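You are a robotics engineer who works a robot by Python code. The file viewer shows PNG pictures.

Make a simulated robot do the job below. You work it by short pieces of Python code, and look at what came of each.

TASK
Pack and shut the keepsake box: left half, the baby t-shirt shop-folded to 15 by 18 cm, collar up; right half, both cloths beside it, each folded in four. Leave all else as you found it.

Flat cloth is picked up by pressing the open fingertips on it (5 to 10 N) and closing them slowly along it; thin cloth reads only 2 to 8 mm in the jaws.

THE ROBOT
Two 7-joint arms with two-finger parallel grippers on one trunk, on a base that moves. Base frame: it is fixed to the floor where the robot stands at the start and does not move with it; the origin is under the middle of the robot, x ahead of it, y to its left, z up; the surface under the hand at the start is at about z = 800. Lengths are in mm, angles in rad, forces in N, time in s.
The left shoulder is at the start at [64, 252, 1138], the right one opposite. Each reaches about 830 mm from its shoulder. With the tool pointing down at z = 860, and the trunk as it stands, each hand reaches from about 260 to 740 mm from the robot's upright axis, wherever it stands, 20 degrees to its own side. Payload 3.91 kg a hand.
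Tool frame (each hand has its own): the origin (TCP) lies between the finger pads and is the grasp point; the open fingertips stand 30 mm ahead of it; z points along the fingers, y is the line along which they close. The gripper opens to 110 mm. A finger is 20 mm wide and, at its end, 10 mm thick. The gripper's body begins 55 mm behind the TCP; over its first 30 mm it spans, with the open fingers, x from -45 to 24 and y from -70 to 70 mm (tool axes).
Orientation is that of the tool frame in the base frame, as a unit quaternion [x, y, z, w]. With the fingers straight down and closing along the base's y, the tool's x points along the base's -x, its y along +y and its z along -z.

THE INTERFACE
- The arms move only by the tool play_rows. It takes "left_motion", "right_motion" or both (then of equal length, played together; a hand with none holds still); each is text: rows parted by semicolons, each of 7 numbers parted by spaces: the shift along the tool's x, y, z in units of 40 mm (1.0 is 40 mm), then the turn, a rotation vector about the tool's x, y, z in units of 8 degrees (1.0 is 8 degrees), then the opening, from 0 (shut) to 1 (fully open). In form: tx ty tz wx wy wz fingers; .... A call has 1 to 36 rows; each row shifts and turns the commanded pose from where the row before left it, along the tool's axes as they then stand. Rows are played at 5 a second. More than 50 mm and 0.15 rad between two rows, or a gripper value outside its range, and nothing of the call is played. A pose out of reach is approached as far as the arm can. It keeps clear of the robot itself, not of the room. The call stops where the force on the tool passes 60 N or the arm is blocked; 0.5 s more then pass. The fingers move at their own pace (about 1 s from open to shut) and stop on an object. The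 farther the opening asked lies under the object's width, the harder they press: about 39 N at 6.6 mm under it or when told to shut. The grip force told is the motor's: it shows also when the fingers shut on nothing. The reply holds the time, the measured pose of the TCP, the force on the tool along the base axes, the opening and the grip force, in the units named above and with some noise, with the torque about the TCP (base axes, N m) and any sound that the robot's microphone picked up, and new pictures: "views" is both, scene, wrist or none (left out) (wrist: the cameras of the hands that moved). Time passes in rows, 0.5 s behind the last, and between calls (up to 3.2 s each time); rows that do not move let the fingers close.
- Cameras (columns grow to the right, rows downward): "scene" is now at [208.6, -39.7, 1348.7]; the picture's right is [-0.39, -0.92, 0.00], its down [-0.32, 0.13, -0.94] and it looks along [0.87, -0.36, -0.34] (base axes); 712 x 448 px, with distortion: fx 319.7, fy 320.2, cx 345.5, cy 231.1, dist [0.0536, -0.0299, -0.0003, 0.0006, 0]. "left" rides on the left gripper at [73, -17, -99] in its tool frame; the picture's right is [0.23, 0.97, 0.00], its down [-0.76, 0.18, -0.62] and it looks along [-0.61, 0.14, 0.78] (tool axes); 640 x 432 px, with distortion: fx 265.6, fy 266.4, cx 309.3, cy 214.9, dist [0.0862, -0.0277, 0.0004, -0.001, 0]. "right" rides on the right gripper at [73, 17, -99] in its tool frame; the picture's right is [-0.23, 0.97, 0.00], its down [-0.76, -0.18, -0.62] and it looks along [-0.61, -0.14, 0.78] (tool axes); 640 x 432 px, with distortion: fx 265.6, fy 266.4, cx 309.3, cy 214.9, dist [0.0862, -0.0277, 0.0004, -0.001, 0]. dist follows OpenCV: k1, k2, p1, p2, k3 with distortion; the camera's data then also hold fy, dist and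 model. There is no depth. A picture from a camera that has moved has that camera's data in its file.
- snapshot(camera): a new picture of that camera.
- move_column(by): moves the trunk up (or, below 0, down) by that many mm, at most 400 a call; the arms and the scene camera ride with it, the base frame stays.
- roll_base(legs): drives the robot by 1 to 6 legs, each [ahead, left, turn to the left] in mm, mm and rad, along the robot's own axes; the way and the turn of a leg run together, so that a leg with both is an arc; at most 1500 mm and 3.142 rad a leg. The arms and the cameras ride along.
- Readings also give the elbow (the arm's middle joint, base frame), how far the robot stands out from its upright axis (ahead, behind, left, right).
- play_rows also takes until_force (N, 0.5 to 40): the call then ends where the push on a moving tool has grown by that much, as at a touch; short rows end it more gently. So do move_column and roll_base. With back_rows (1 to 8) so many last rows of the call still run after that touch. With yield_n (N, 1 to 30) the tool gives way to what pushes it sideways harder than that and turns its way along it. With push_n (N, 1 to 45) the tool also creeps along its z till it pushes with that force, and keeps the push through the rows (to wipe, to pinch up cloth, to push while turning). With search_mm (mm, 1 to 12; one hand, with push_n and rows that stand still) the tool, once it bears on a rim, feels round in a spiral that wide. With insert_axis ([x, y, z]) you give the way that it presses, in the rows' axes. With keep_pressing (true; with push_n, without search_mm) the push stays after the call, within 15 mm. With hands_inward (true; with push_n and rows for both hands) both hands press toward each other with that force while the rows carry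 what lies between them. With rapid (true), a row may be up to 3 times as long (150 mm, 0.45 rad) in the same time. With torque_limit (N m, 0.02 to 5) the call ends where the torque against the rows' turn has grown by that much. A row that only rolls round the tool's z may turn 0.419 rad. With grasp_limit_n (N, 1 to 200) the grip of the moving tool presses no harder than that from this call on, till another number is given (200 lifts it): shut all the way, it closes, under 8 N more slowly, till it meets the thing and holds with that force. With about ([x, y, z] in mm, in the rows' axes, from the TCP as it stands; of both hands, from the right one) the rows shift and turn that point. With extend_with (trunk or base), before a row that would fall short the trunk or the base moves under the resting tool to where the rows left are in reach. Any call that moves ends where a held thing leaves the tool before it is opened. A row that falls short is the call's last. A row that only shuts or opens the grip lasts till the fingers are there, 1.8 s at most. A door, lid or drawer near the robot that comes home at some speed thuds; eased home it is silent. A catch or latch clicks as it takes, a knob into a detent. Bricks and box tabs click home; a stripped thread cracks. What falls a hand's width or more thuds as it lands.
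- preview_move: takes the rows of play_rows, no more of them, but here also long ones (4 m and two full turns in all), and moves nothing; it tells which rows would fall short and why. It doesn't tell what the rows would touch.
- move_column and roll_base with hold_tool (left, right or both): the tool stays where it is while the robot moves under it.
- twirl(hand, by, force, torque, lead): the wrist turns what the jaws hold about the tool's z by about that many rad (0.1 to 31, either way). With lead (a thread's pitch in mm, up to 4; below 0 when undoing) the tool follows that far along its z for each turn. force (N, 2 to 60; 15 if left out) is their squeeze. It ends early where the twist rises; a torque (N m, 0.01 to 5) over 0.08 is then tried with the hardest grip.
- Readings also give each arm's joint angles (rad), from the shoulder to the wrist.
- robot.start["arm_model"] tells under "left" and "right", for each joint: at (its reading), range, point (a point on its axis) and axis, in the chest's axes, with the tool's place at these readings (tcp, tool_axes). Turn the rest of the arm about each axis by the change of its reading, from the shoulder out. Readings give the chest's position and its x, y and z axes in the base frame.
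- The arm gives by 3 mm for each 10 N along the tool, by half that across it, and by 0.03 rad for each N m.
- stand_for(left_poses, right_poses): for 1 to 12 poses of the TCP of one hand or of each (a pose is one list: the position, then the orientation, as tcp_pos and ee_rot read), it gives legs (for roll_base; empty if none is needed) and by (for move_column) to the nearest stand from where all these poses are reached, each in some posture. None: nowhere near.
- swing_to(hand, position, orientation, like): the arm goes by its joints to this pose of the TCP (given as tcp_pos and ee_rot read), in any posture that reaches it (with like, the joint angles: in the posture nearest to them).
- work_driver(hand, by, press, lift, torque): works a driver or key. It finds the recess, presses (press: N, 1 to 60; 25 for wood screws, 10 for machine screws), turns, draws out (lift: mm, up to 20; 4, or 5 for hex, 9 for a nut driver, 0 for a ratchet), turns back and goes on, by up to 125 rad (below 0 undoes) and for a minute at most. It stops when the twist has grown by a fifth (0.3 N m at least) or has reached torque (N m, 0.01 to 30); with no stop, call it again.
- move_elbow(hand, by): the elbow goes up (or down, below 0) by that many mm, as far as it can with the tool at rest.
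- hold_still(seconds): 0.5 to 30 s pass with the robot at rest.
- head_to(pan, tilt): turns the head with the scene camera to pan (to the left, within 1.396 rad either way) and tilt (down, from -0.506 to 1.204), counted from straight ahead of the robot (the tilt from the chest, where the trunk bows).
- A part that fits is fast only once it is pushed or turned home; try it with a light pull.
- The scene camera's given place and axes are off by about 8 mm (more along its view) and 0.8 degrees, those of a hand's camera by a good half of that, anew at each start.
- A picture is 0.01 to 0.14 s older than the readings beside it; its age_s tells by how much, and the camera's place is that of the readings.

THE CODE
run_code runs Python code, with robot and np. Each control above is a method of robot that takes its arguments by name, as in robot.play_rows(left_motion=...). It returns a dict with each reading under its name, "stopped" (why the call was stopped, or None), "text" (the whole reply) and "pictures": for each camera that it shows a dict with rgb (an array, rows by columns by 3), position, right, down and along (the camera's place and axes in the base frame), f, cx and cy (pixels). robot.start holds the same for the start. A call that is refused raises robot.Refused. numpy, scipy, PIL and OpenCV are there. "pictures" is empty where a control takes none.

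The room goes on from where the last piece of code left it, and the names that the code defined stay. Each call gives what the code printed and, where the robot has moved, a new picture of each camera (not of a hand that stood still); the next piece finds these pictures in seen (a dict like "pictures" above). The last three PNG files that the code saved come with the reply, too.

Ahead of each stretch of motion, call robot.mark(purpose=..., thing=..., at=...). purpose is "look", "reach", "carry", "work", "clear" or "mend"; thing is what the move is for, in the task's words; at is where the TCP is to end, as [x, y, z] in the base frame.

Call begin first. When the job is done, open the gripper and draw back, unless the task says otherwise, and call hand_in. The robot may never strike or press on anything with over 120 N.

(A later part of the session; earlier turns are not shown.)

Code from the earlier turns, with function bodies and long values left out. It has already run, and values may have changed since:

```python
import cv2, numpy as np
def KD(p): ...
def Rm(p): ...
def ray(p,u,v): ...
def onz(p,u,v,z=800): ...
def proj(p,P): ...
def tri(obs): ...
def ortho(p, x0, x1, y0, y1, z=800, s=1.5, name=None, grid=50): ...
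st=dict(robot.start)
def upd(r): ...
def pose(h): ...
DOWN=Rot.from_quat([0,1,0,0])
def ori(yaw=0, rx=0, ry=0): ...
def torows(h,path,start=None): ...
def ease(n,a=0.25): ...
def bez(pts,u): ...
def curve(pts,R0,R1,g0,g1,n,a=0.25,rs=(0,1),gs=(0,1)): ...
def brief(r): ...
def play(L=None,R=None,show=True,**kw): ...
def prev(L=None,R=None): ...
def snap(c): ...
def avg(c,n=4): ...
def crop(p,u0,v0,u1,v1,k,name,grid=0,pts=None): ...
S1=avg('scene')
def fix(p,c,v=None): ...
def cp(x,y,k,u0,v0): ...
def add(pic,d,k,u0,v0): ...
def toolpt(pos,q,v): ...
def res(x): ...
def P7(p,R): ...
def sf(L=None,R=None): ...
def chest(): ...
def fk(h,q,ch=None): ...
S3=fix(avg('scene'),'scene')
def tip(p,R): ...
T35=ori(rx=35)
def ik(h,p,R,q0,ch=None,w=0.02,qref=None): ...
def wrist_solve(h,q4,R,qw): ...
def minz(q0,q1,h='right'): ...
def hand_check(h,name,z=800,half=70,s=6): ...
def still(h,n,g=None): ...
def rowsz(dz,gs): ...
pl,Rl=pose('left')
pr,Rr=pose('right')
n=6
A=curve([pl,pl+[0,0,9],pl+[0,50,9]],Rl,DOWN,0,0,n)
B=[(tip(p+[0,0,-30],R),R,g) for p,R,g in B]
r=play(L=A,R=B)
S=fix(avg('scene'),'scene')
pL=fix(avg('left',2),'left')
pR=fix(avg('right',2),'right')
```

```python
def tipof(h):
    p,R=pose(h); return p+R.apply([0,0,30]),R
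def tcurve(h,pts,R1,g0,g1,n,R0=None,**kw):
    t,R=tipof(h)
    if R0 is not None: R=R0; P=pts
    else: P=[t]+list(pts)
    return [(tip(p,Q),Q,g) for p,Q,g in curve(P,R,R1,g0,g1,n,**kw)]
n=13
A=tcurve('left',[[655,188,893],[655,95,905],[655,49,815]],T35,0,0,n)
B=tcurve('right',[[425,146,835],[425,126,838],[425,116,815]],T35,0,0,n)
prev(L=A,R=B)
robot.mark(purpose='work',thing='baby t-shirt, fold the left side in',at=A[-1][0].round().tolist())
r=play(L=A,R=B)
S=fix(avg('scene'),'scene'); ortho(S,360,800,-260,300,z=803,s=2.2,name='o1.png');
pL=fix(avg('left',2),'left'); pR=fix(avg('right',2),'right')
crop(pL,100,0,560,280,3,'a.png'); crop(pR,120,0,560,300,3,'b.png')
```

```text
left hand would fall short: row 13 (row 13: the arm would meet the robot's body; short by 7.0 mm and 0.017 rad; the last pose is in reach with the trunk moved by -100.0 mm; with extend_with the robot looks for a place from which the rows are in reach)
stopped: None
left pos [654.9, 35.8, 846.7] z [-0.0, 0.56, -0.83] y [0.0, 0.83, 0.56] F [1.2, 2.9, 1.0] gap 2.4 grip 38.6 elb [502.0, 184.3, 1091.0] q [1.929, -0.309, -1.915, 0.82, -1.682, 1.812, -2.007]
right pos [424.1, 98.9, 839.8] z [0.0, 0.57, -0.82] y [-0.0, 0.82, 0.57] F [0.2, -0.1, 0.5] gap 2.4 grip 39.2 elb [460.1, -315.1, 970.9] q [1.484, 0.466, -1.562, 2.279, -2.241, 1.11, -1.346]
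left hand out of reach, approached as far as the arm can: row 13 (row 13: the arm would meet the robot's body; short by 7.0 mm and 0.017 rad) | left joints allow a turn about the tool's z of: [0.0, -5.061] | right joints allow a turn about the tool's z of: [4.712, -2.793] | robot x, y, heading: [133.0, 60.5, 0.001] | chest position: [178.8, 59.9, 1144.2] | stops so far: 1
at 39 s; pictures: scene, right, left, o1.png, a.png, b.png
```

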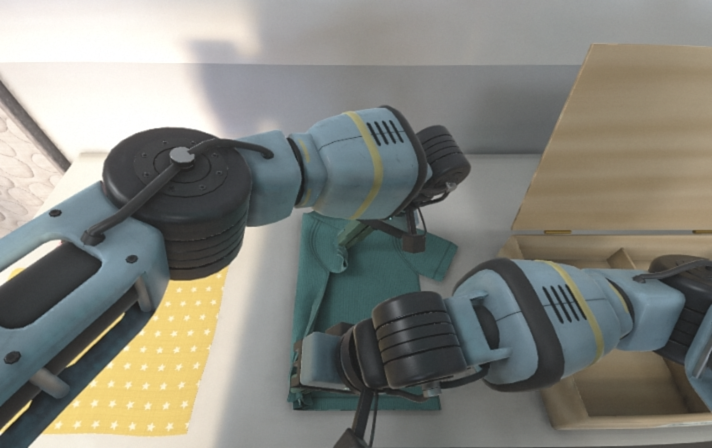

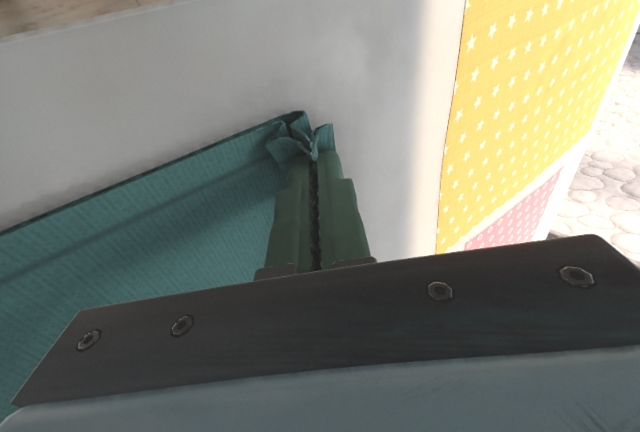

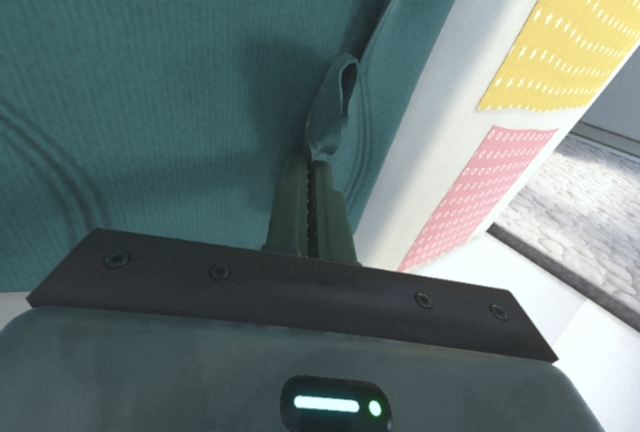

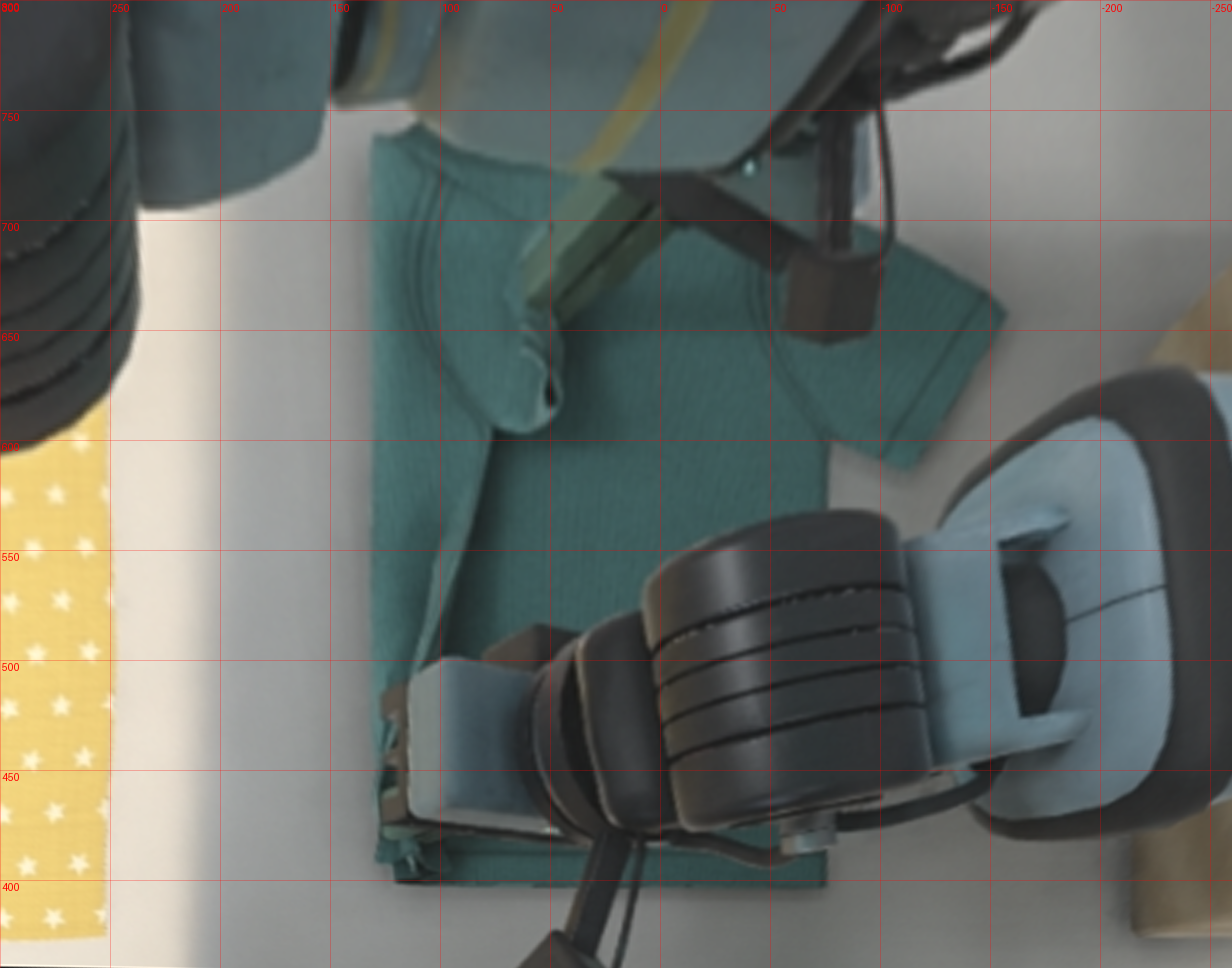

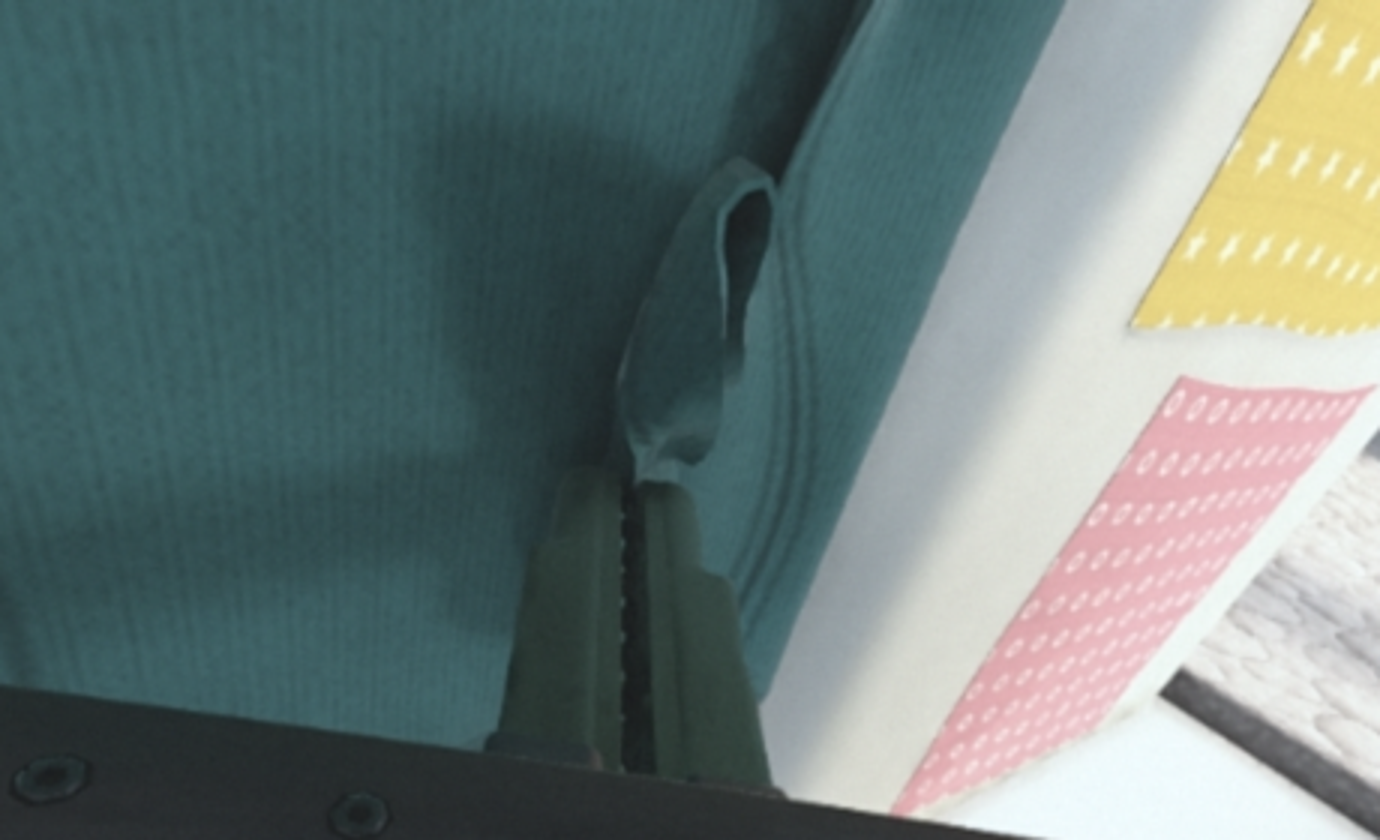

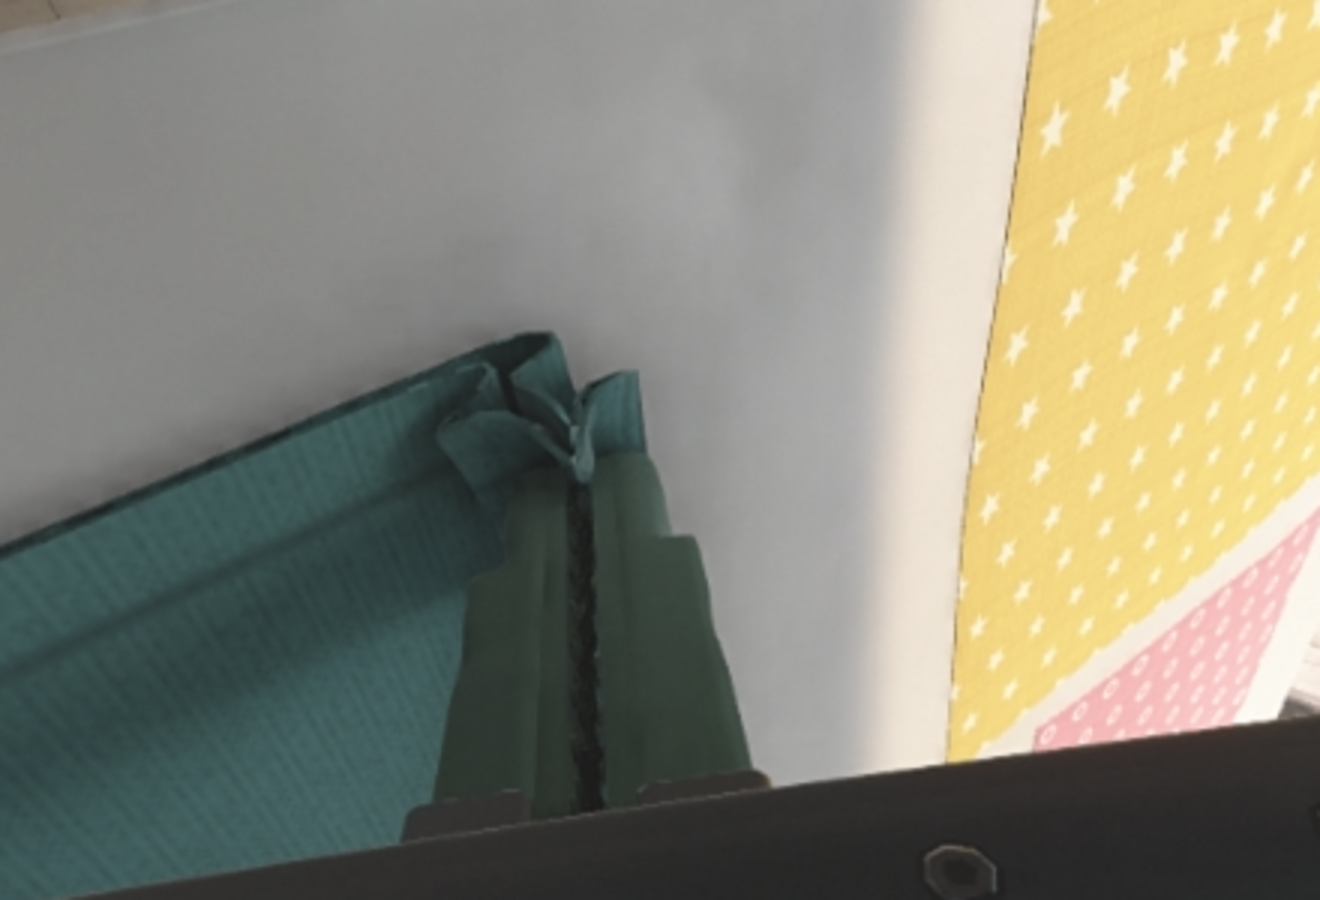

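```python
def ok(L=None,R=None):
    a={}
    if L: a['left_motion']=torows('left',L)
    if R: a['right_motion']=torows('right',R)
    t=robot.preview_move(**a)['text']
    if 'every row is in reach' not in t: print('PREVIEW:',t); return False
    return True
def go(L=None,R=None,**kw):
    if not ok(L,R): raise SystemExit('not played')
    return play(L,R,**kw)
tl,Rl=tipof('left'); tr,Rr=tipof('right'); print(tl,tr)
T20=ori(rx=18)
A=[(tip(tl+[0,0,2],Rl),Rl,10),(tip(tl+[0,-1,4],Rl),Rl,18)]+tcurve('left',[tl+[0,-1,4],tl+[0,-18,10],tl+[0,-28,32]],T20,18,22,4,R0=Rl)
B=[(tip(tr+[0,-2,2],Rr),Rr,10),(tip(tr+[0,-6,4],Rr),Rr,18)]+tcurve('right',[tr+[0,-6,4],tr+[0,-35,4],tr+[0,-50,22]],Rr,18,22,4,R0=Rr)
robot.mark(purpose='clear',thing='baby t-shirt, left side',at=A[-1][0].round().tolist())
r=go(L=A,R=B)
S=fix(avg('scene'),'scene'); ortho(S,360,800,-260,300,z=803,s=2.2,name='o1.png');
pL=fix(avg('left',2),'left'); pR=fix(avg('right',2),'right')
crop(pL,100,0,560,280,3,'a.png'); crop(pR,120,0,560,300,3,'b.png')
```

```text
[654.84  52.5  821.78] [424.16 116.02 815.17]
stopped: None
left pos [654.5, 14.9, 882.5] z [0.0, 0.31, -0.95] y [0.01, 0.95, 0.31] F [0.7, 1.5, 0.5] gap 20.5 grip 0.1 elb [518.9, 229.0, 1109.1] q [1.969, -0.162, -1.719, 1.044, -1.674, 1.716, -1.937]
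right pos [423.8, 48.8, 861.2] z [0.0, 0.58, -0.82] y [0.0, 0.82, 0.58] F [-0.4, -0.4, -0.2] gap 21.3 grip 0.1 elb [443.0, -368.1, 994.0] q [1.513, 0.642, -1.529, 2.402, -2.159, 1.086, -1.401]
left joints allow a turn about the tool's z of: [1.047, -5.061] | right joints allow a turn about the tool's z of: [5.236, -2.793] | robot x, y, heading: [133.0, 60.5, 0.001] | chest position: [178.7, 59.7, 1145.4] | stops so far: 1
at 40 s; pictures: scene, right, left, o1.png, a.png, b.png
```

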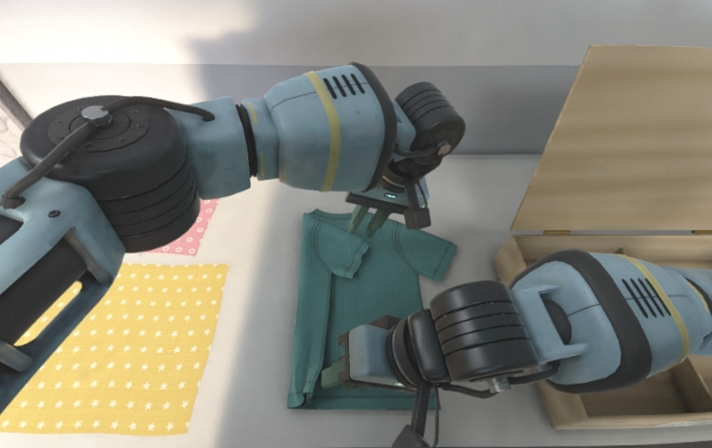

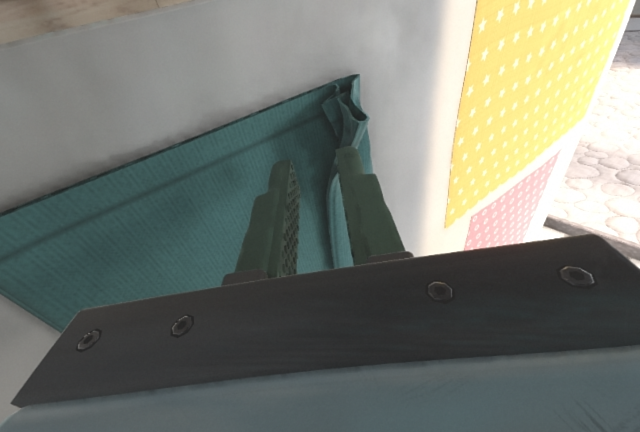

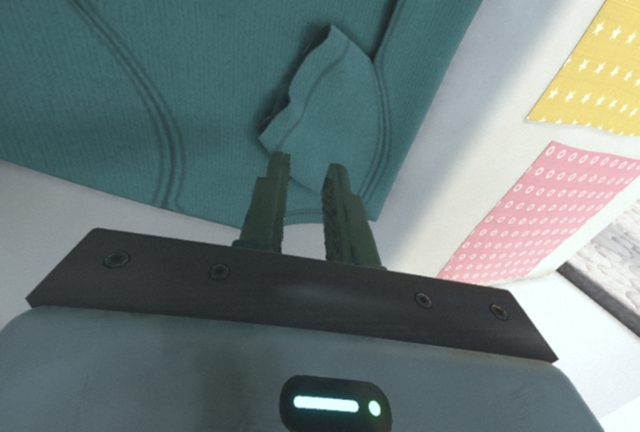

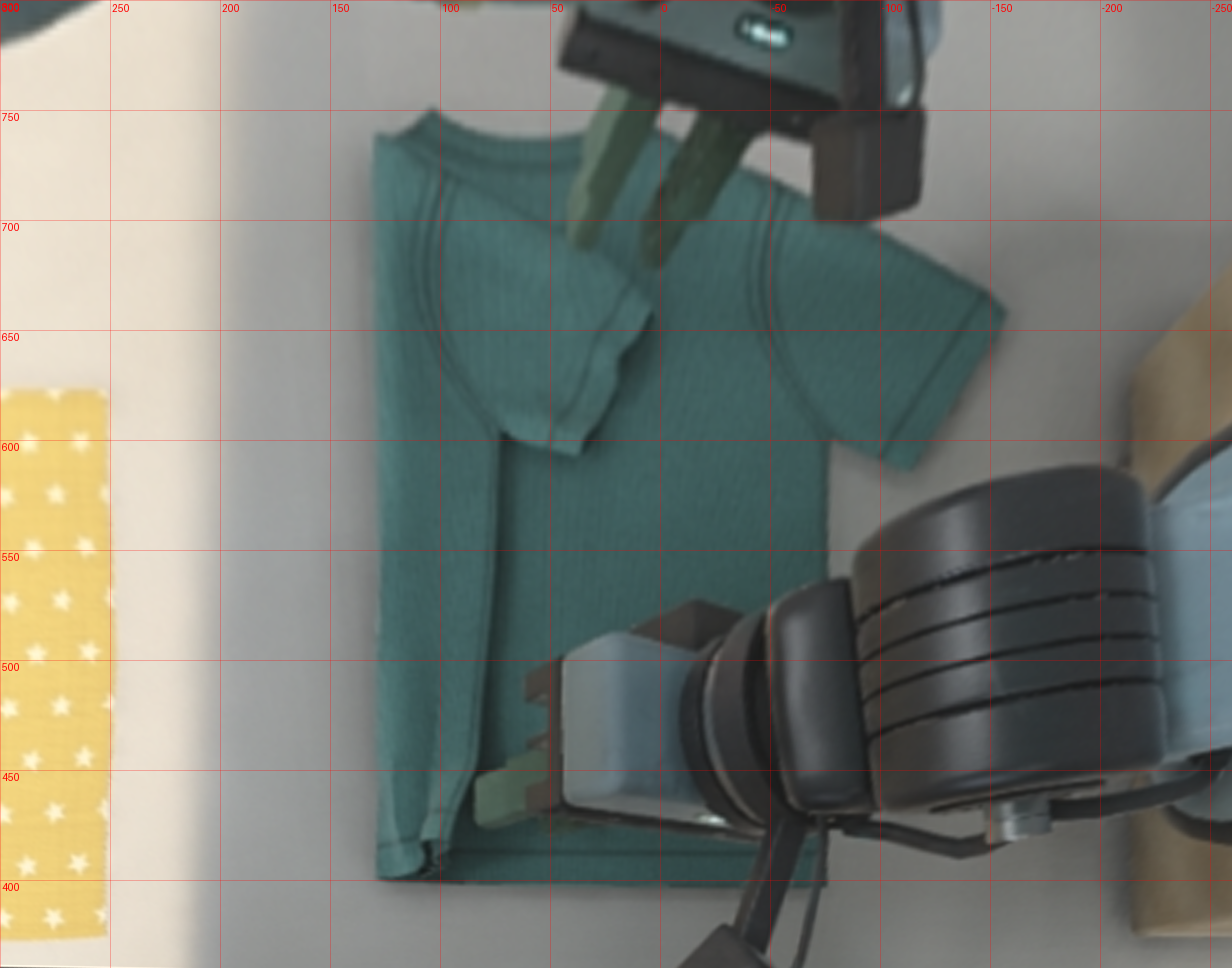

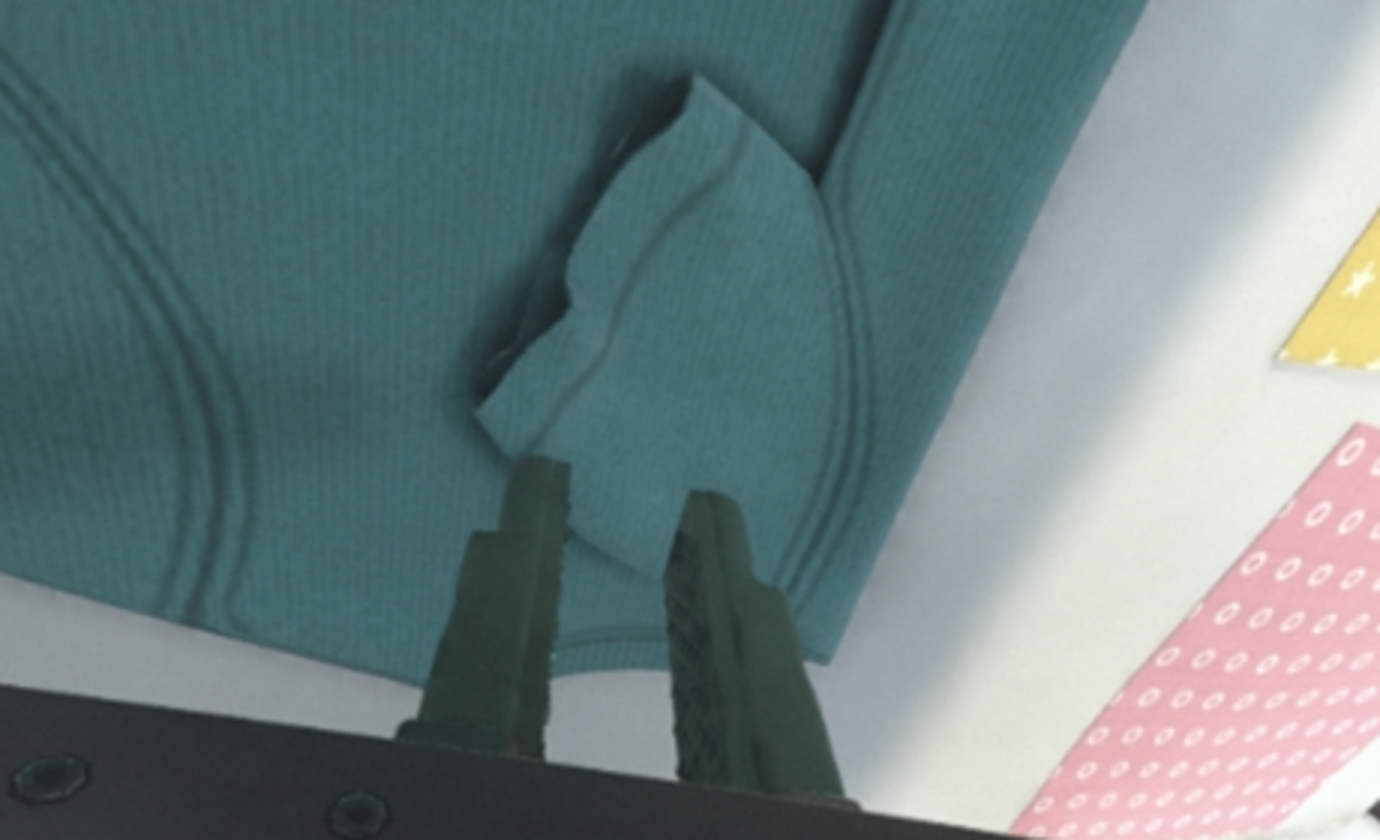

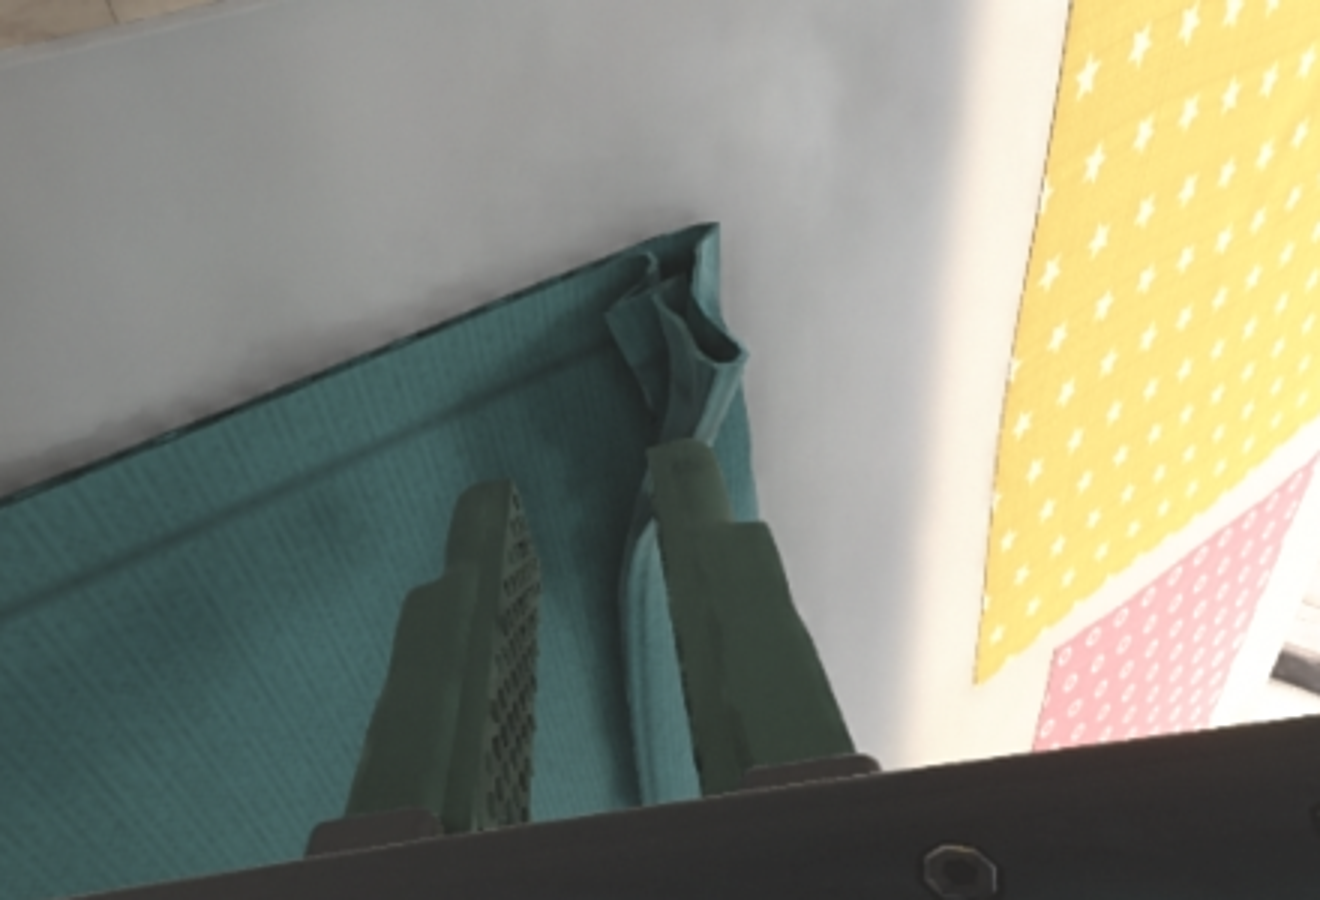

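```python
crop(S3,490,30,712,250,5,'a.png',20)
def ony(p,u,v,y):
    d=ray(p,u,v); o=np.array(p['position'],float); return o+d*(y-o[1])/d[1]
for uv in [(591,45),(511,230),(550,138)]: print(uv,ony(S3,*uv,-218))
print(ony(fix(S1,'scene'),456.5,164.5,-218), ony(fix(S1,'scene'),499.5,0,-218))
S0=fix(robot.start['pictures']['scene'],'scene'); print(ony(S0,492,220,-611))
crop(S,270,190,470,420,5,'b.png',20)
```

```text
(591, 45) [ 701.76 -218.   1128.53]
(511, 230) [ 637.76 -218.    878.09]
(550, 138) [ 677.14 -218.   1025.22]
[ 637.96 -218.    879.7 ] [ 700.73 -218.   1114.38]
[ 698.9  -611.   1129.52]
at 40 s; pictures: a.png, b.png
```

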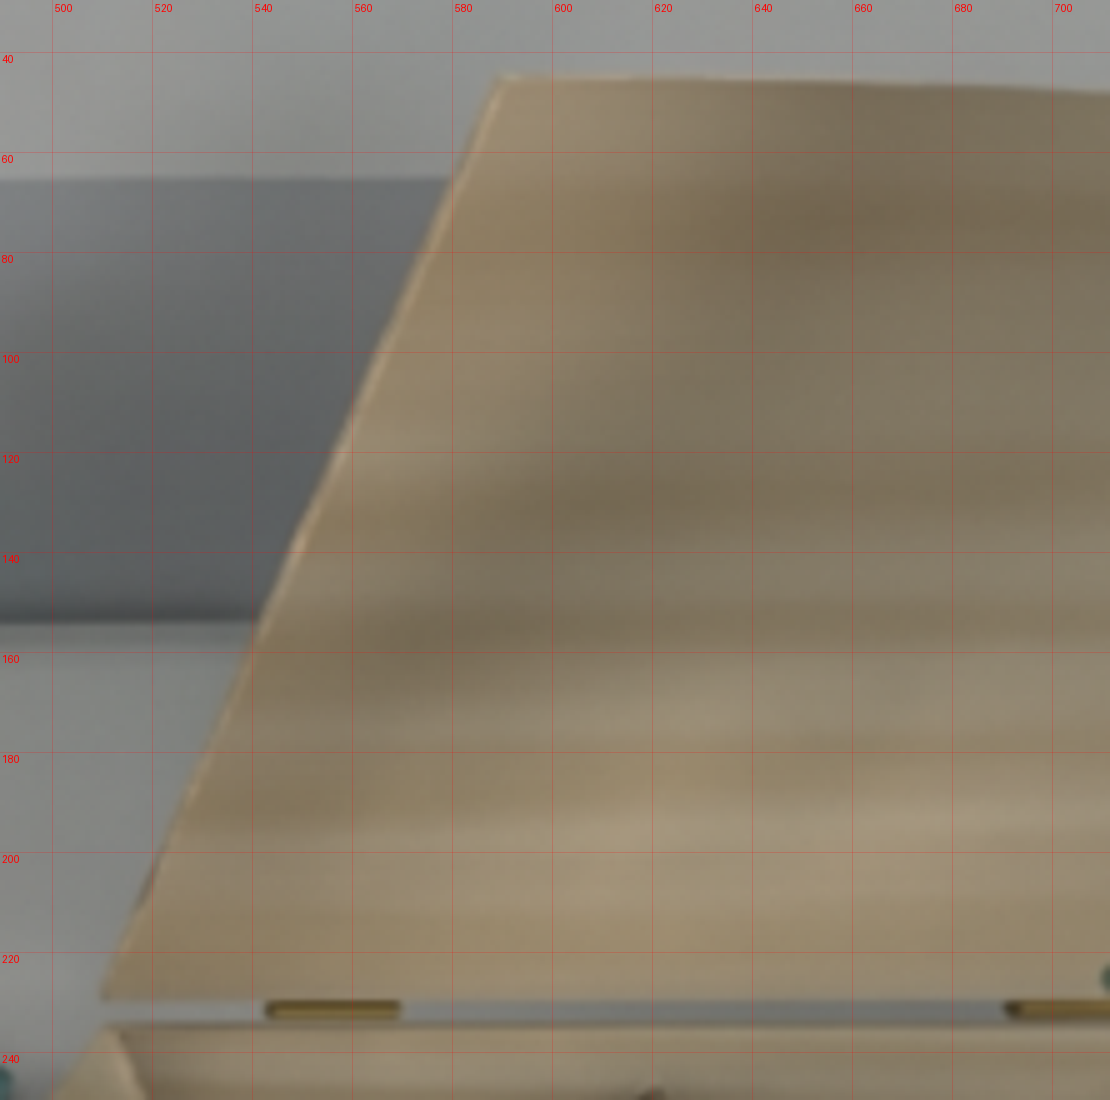

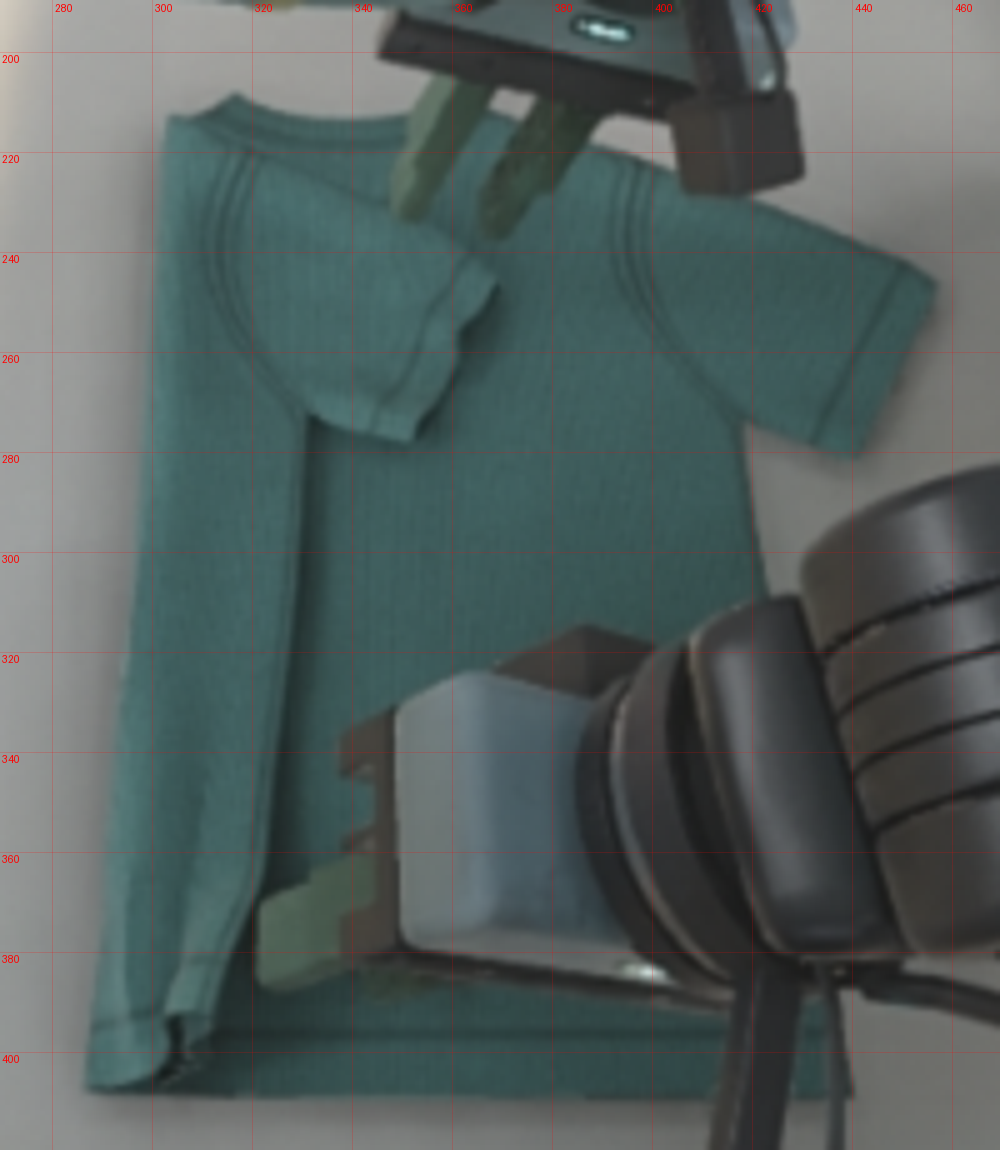

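```python
tl,Rl=tipof('left'); tr,Rr=tipof('right')
T22=ori(rx=20); RS=ori(ry=-6); RH=ori(rx=-0)
A1=tcurve('left',[[600,170,900],[440,190,880],[414,142,818]],T22,20,0,11)
A2=tcurve('left',[[414,142,818],[414,120,813],[414,72,813]],ori(rx=12),0,0,5,R0=T22,a=0)
A3=tcurve('left',[[414,72,813],[420,20,850],[438,-58,850],[438,-58,822]],RH,0,22,7,R0=ori(rx=12))
B1=tcurve('right',[[430,-60,900],[520,-130,910],[644,-123,900],[644,-123,822]],RS,21,28,16,rs=(0,.5))
B=B1+[B1[-1]]*7; A=A1+A2+A3
print(ok(A,B))
FA=[(tip([438,-58,802],DOWN),DOWN,0),(tip([438,-30,840],ori(rx=-15)),ori(rx=-15),0),(tip([438,-5,815],ori(rx=-35)),ori(rx=-35),0)]
FB=[(tip([644,-123,802],RS),RS,0),(tip([644,-30,880],ori(rx=-12,ry=-6)),ori(rx=-12,ry=-6),0),(tip([644,55,818],ori(rx=-25,ry=-6)),ori(rx=-25,ry=-6),0)]
print(ok(A+FA,B+FB))
```

```text
True
True
at 40 s; pictures: scene
```

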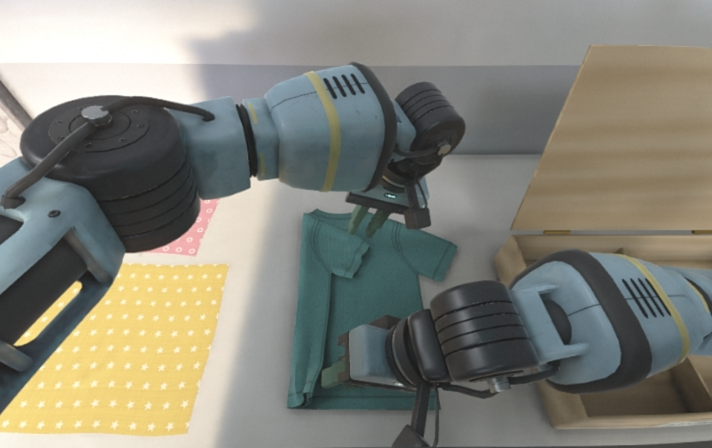

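```python
robot.mark(purpose='work',thing='baby t-shirt, smooth the left flap at the hem',at=A2[-1][0].round().tolist())
r=play(L=A1+A2,R=B1)
S=fix(avg('scene'),'scene'); 
pL=fix(avg('left',2),'left'); crop(pL,100,0,560,280,3,'a.png'); pR=hand_check('right','b.png',z=801)
```

```text
stopped: None
left pos [414.0, 64.5, 842.5] z [-0.0, 0.2, -0.98] y [-0.0, 0.98, 0.2] F [0.2, 0.9, 0.2] gap 0.0 grip 30.0 elb [526.1, 309.0, 1078.8] q [1.892, 0.079, -1.81, 2.084, -1.731, 1.613, -1.101]
right pos [641.1, -122.9, 852.1] z [0.1, 0.0, -0.99] y [-0.01, 1.0, -0.0] F [0.2, 0.3, 0.3] gap 27.3 grip 0.1 elb [463.2, -385.1, 1075.9] q [1.82, 0.707, -1.571, 1.82, -1.864, 1.429, -2.012]
left joints allow a turn about the tool's z of: [1.92, -4.189] | right joints allow a turn about the tool's z of: [5.236, -1.047] | robot x, y, heading: [133.0, 60.4, 0.001] | chest position: [178.7, 59.8, 1144.4] | stops so far: 1
at 44 s; pictures: scene, right, left, a.png, b.png
```

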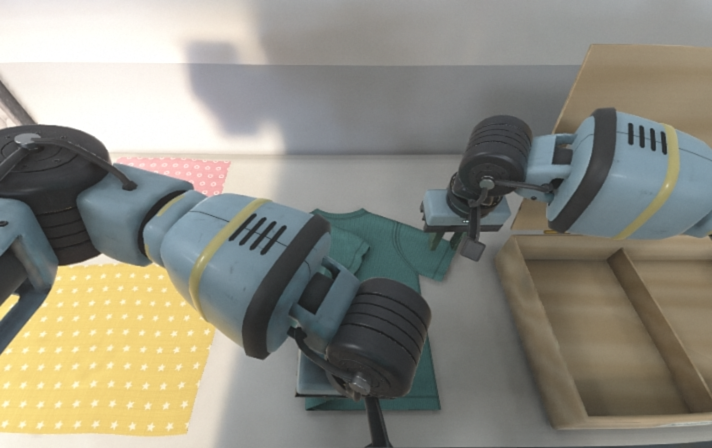

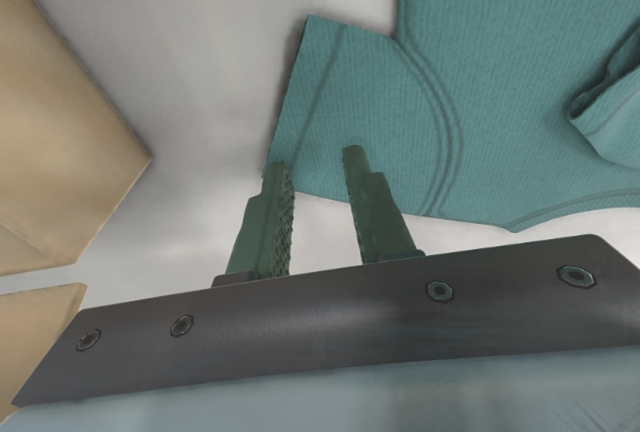

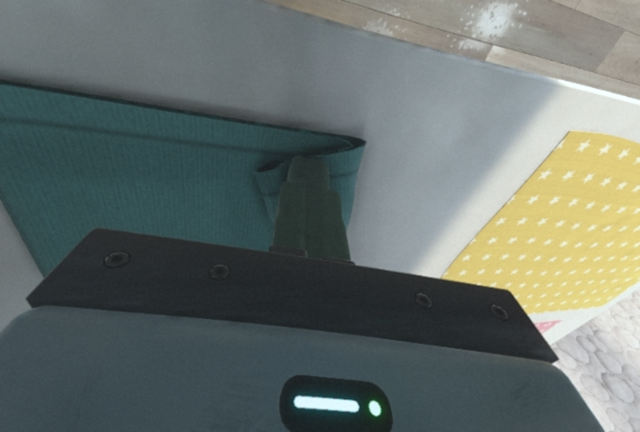

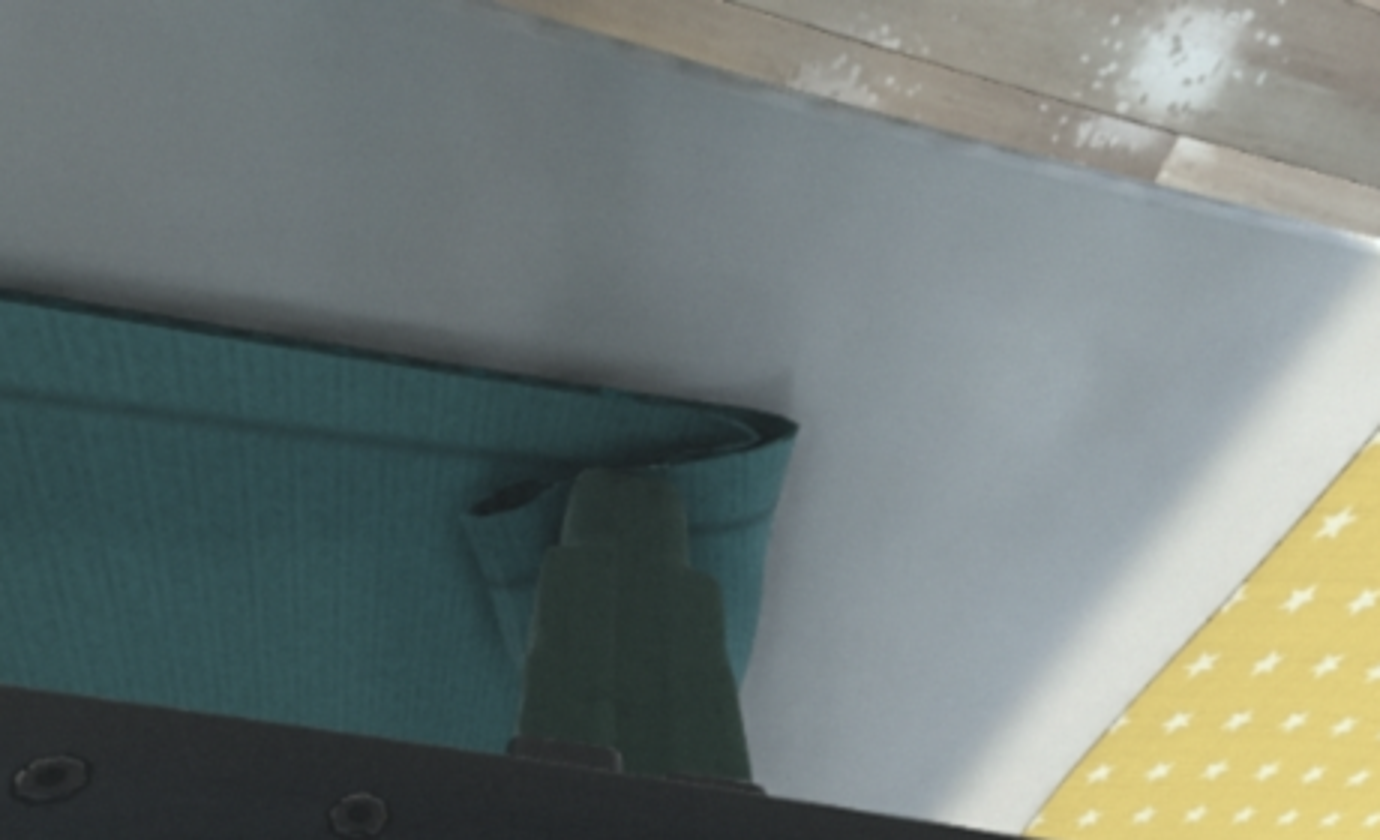

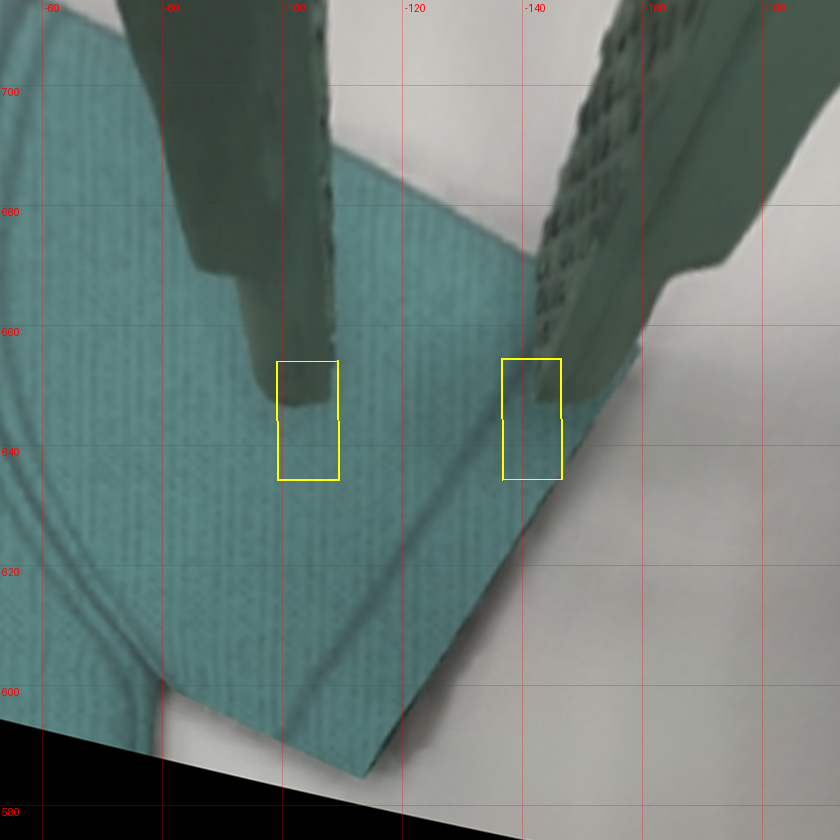

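```python
ortho(pL,370,520,-100,180,z=803,s=5,name='a.png',grid=20); ortho(S,360,800,-260,300,z=803,s=2.2,name='o1.png');
```

```text
at 44 s; pictures: a.png, o1.png
```

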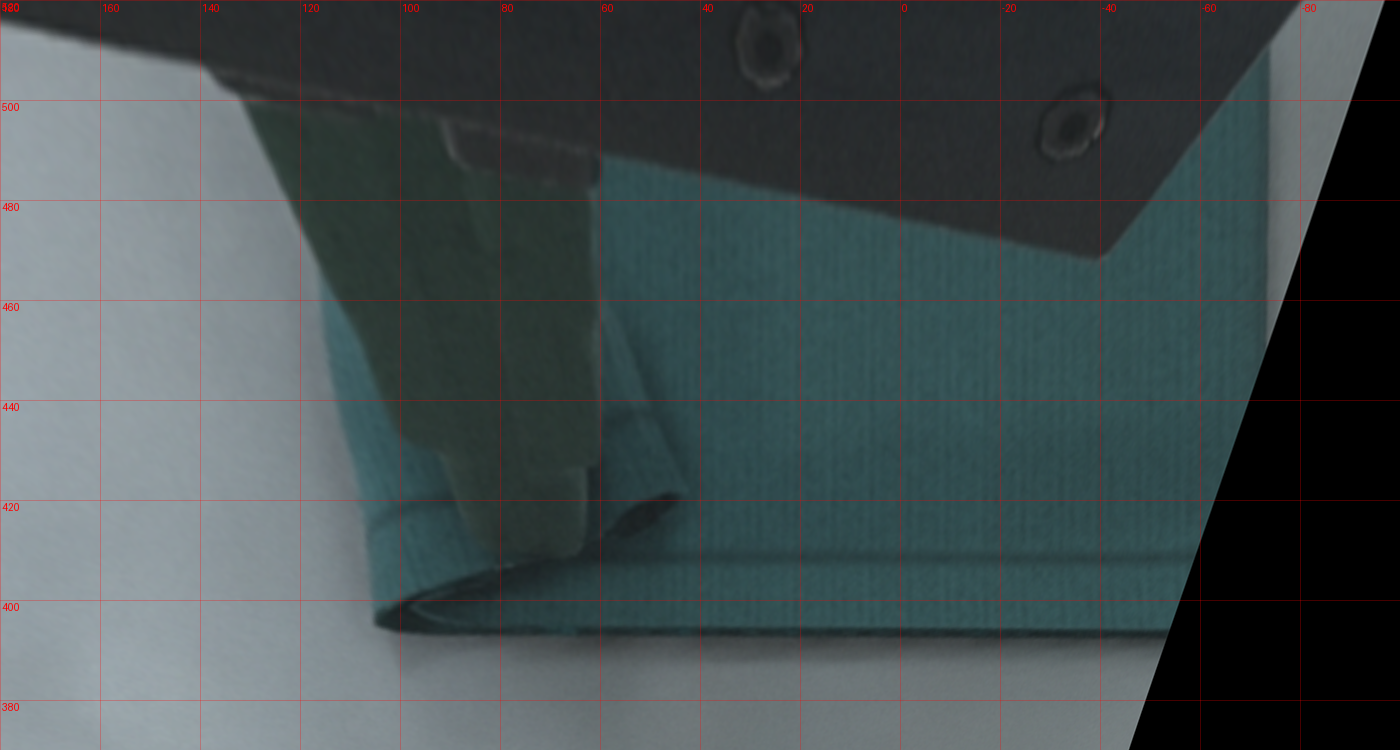

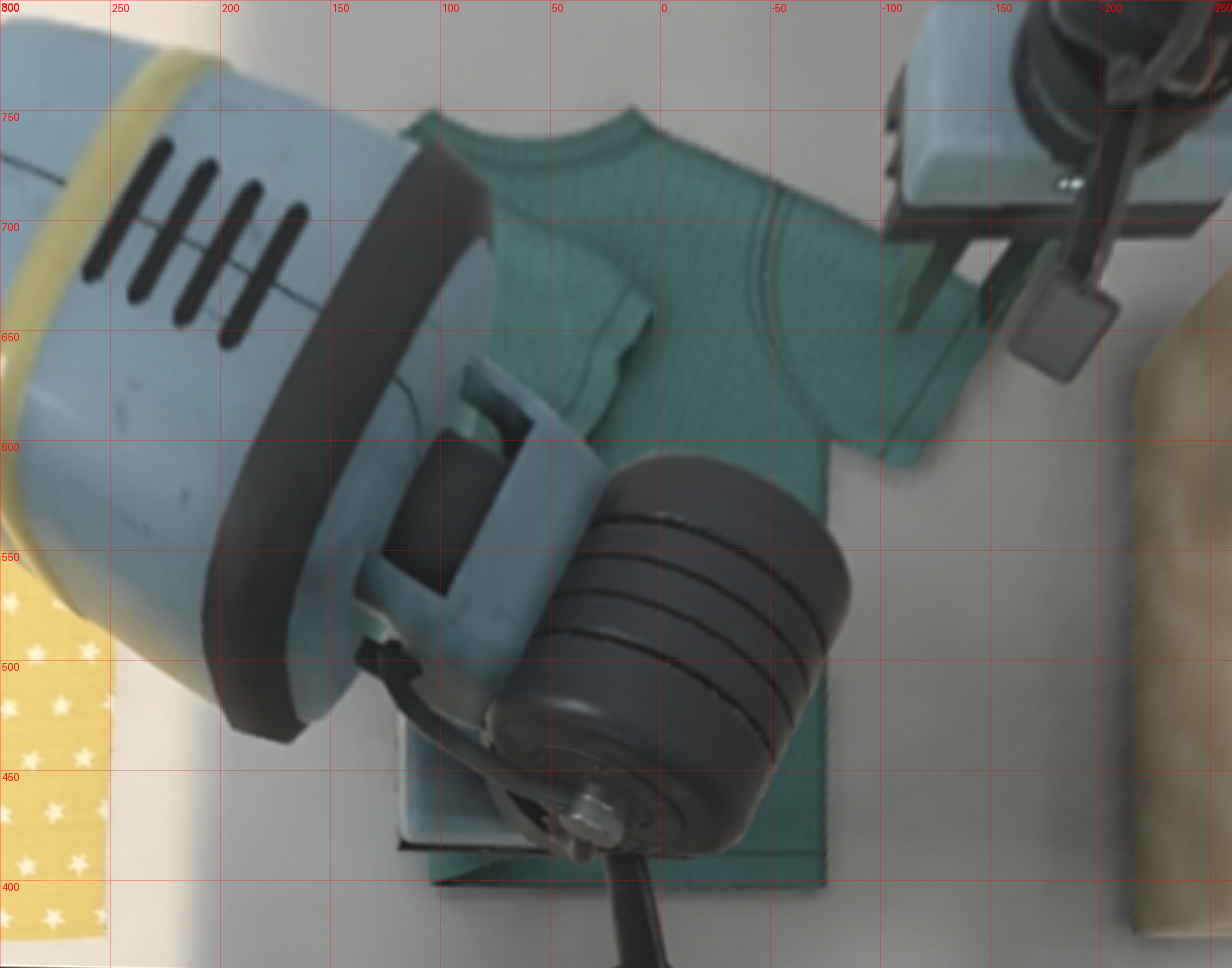

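```python
tl,Rl=tipof('left'); print(tl)
A=tcurve('left',[tl+[-1,6,-3],tl+[-5,25,-2],tl+[-7,38,-1]],ori(rx=0),0,0,6)
robot.mark(purpose='mend',thing='baby t-shirt, left fold at the hem',at=A[-1][0].round().tolist())
r=go(L=A)
pL=fix(avg('left',2),'left'); crop(pL,100,0,560,280,3,'b.png'); ortho(pL,370,520,-100,180,z=803,s=5,name='a.png',grid=20);
```

```text
[413.99  70.65 813.14]
stopped: None
left pos [406.9, 109.2, 841.5] z [-0.0, 0.0, -1.0] y [-0.0, 1.0, 0.0] F [-0.1, -0.2, -0.3] gap 0.0 grip 30.7 elb [514.1, 394.9, 1072.8] q [1.869, 0.34, -1.815, 2.323, -1.892, 1.466, -1.121]
right pos [641.2, -122.9, 852.0] z [0.1, 0.0, -0.99] y [-0.01, 1.0, -0.0] F [0.2, 0.3, 0.0] gap 27.3 grip 0.0 elb [463.2, -385.1, 1075.9] q [1.82, 0.707, -1.571, 1.82, -1.864, 1.429, -2.012]
left joints allow a turn about the tool's z of: [1.92, -4.363] | robot x, y, heading: [133.0, 60.4, 0.001] | chest position: [178.7, 60.0, 1144.4] | stops so far: 1
at 46 s; pictures: scene, left, b.png, a.png
```

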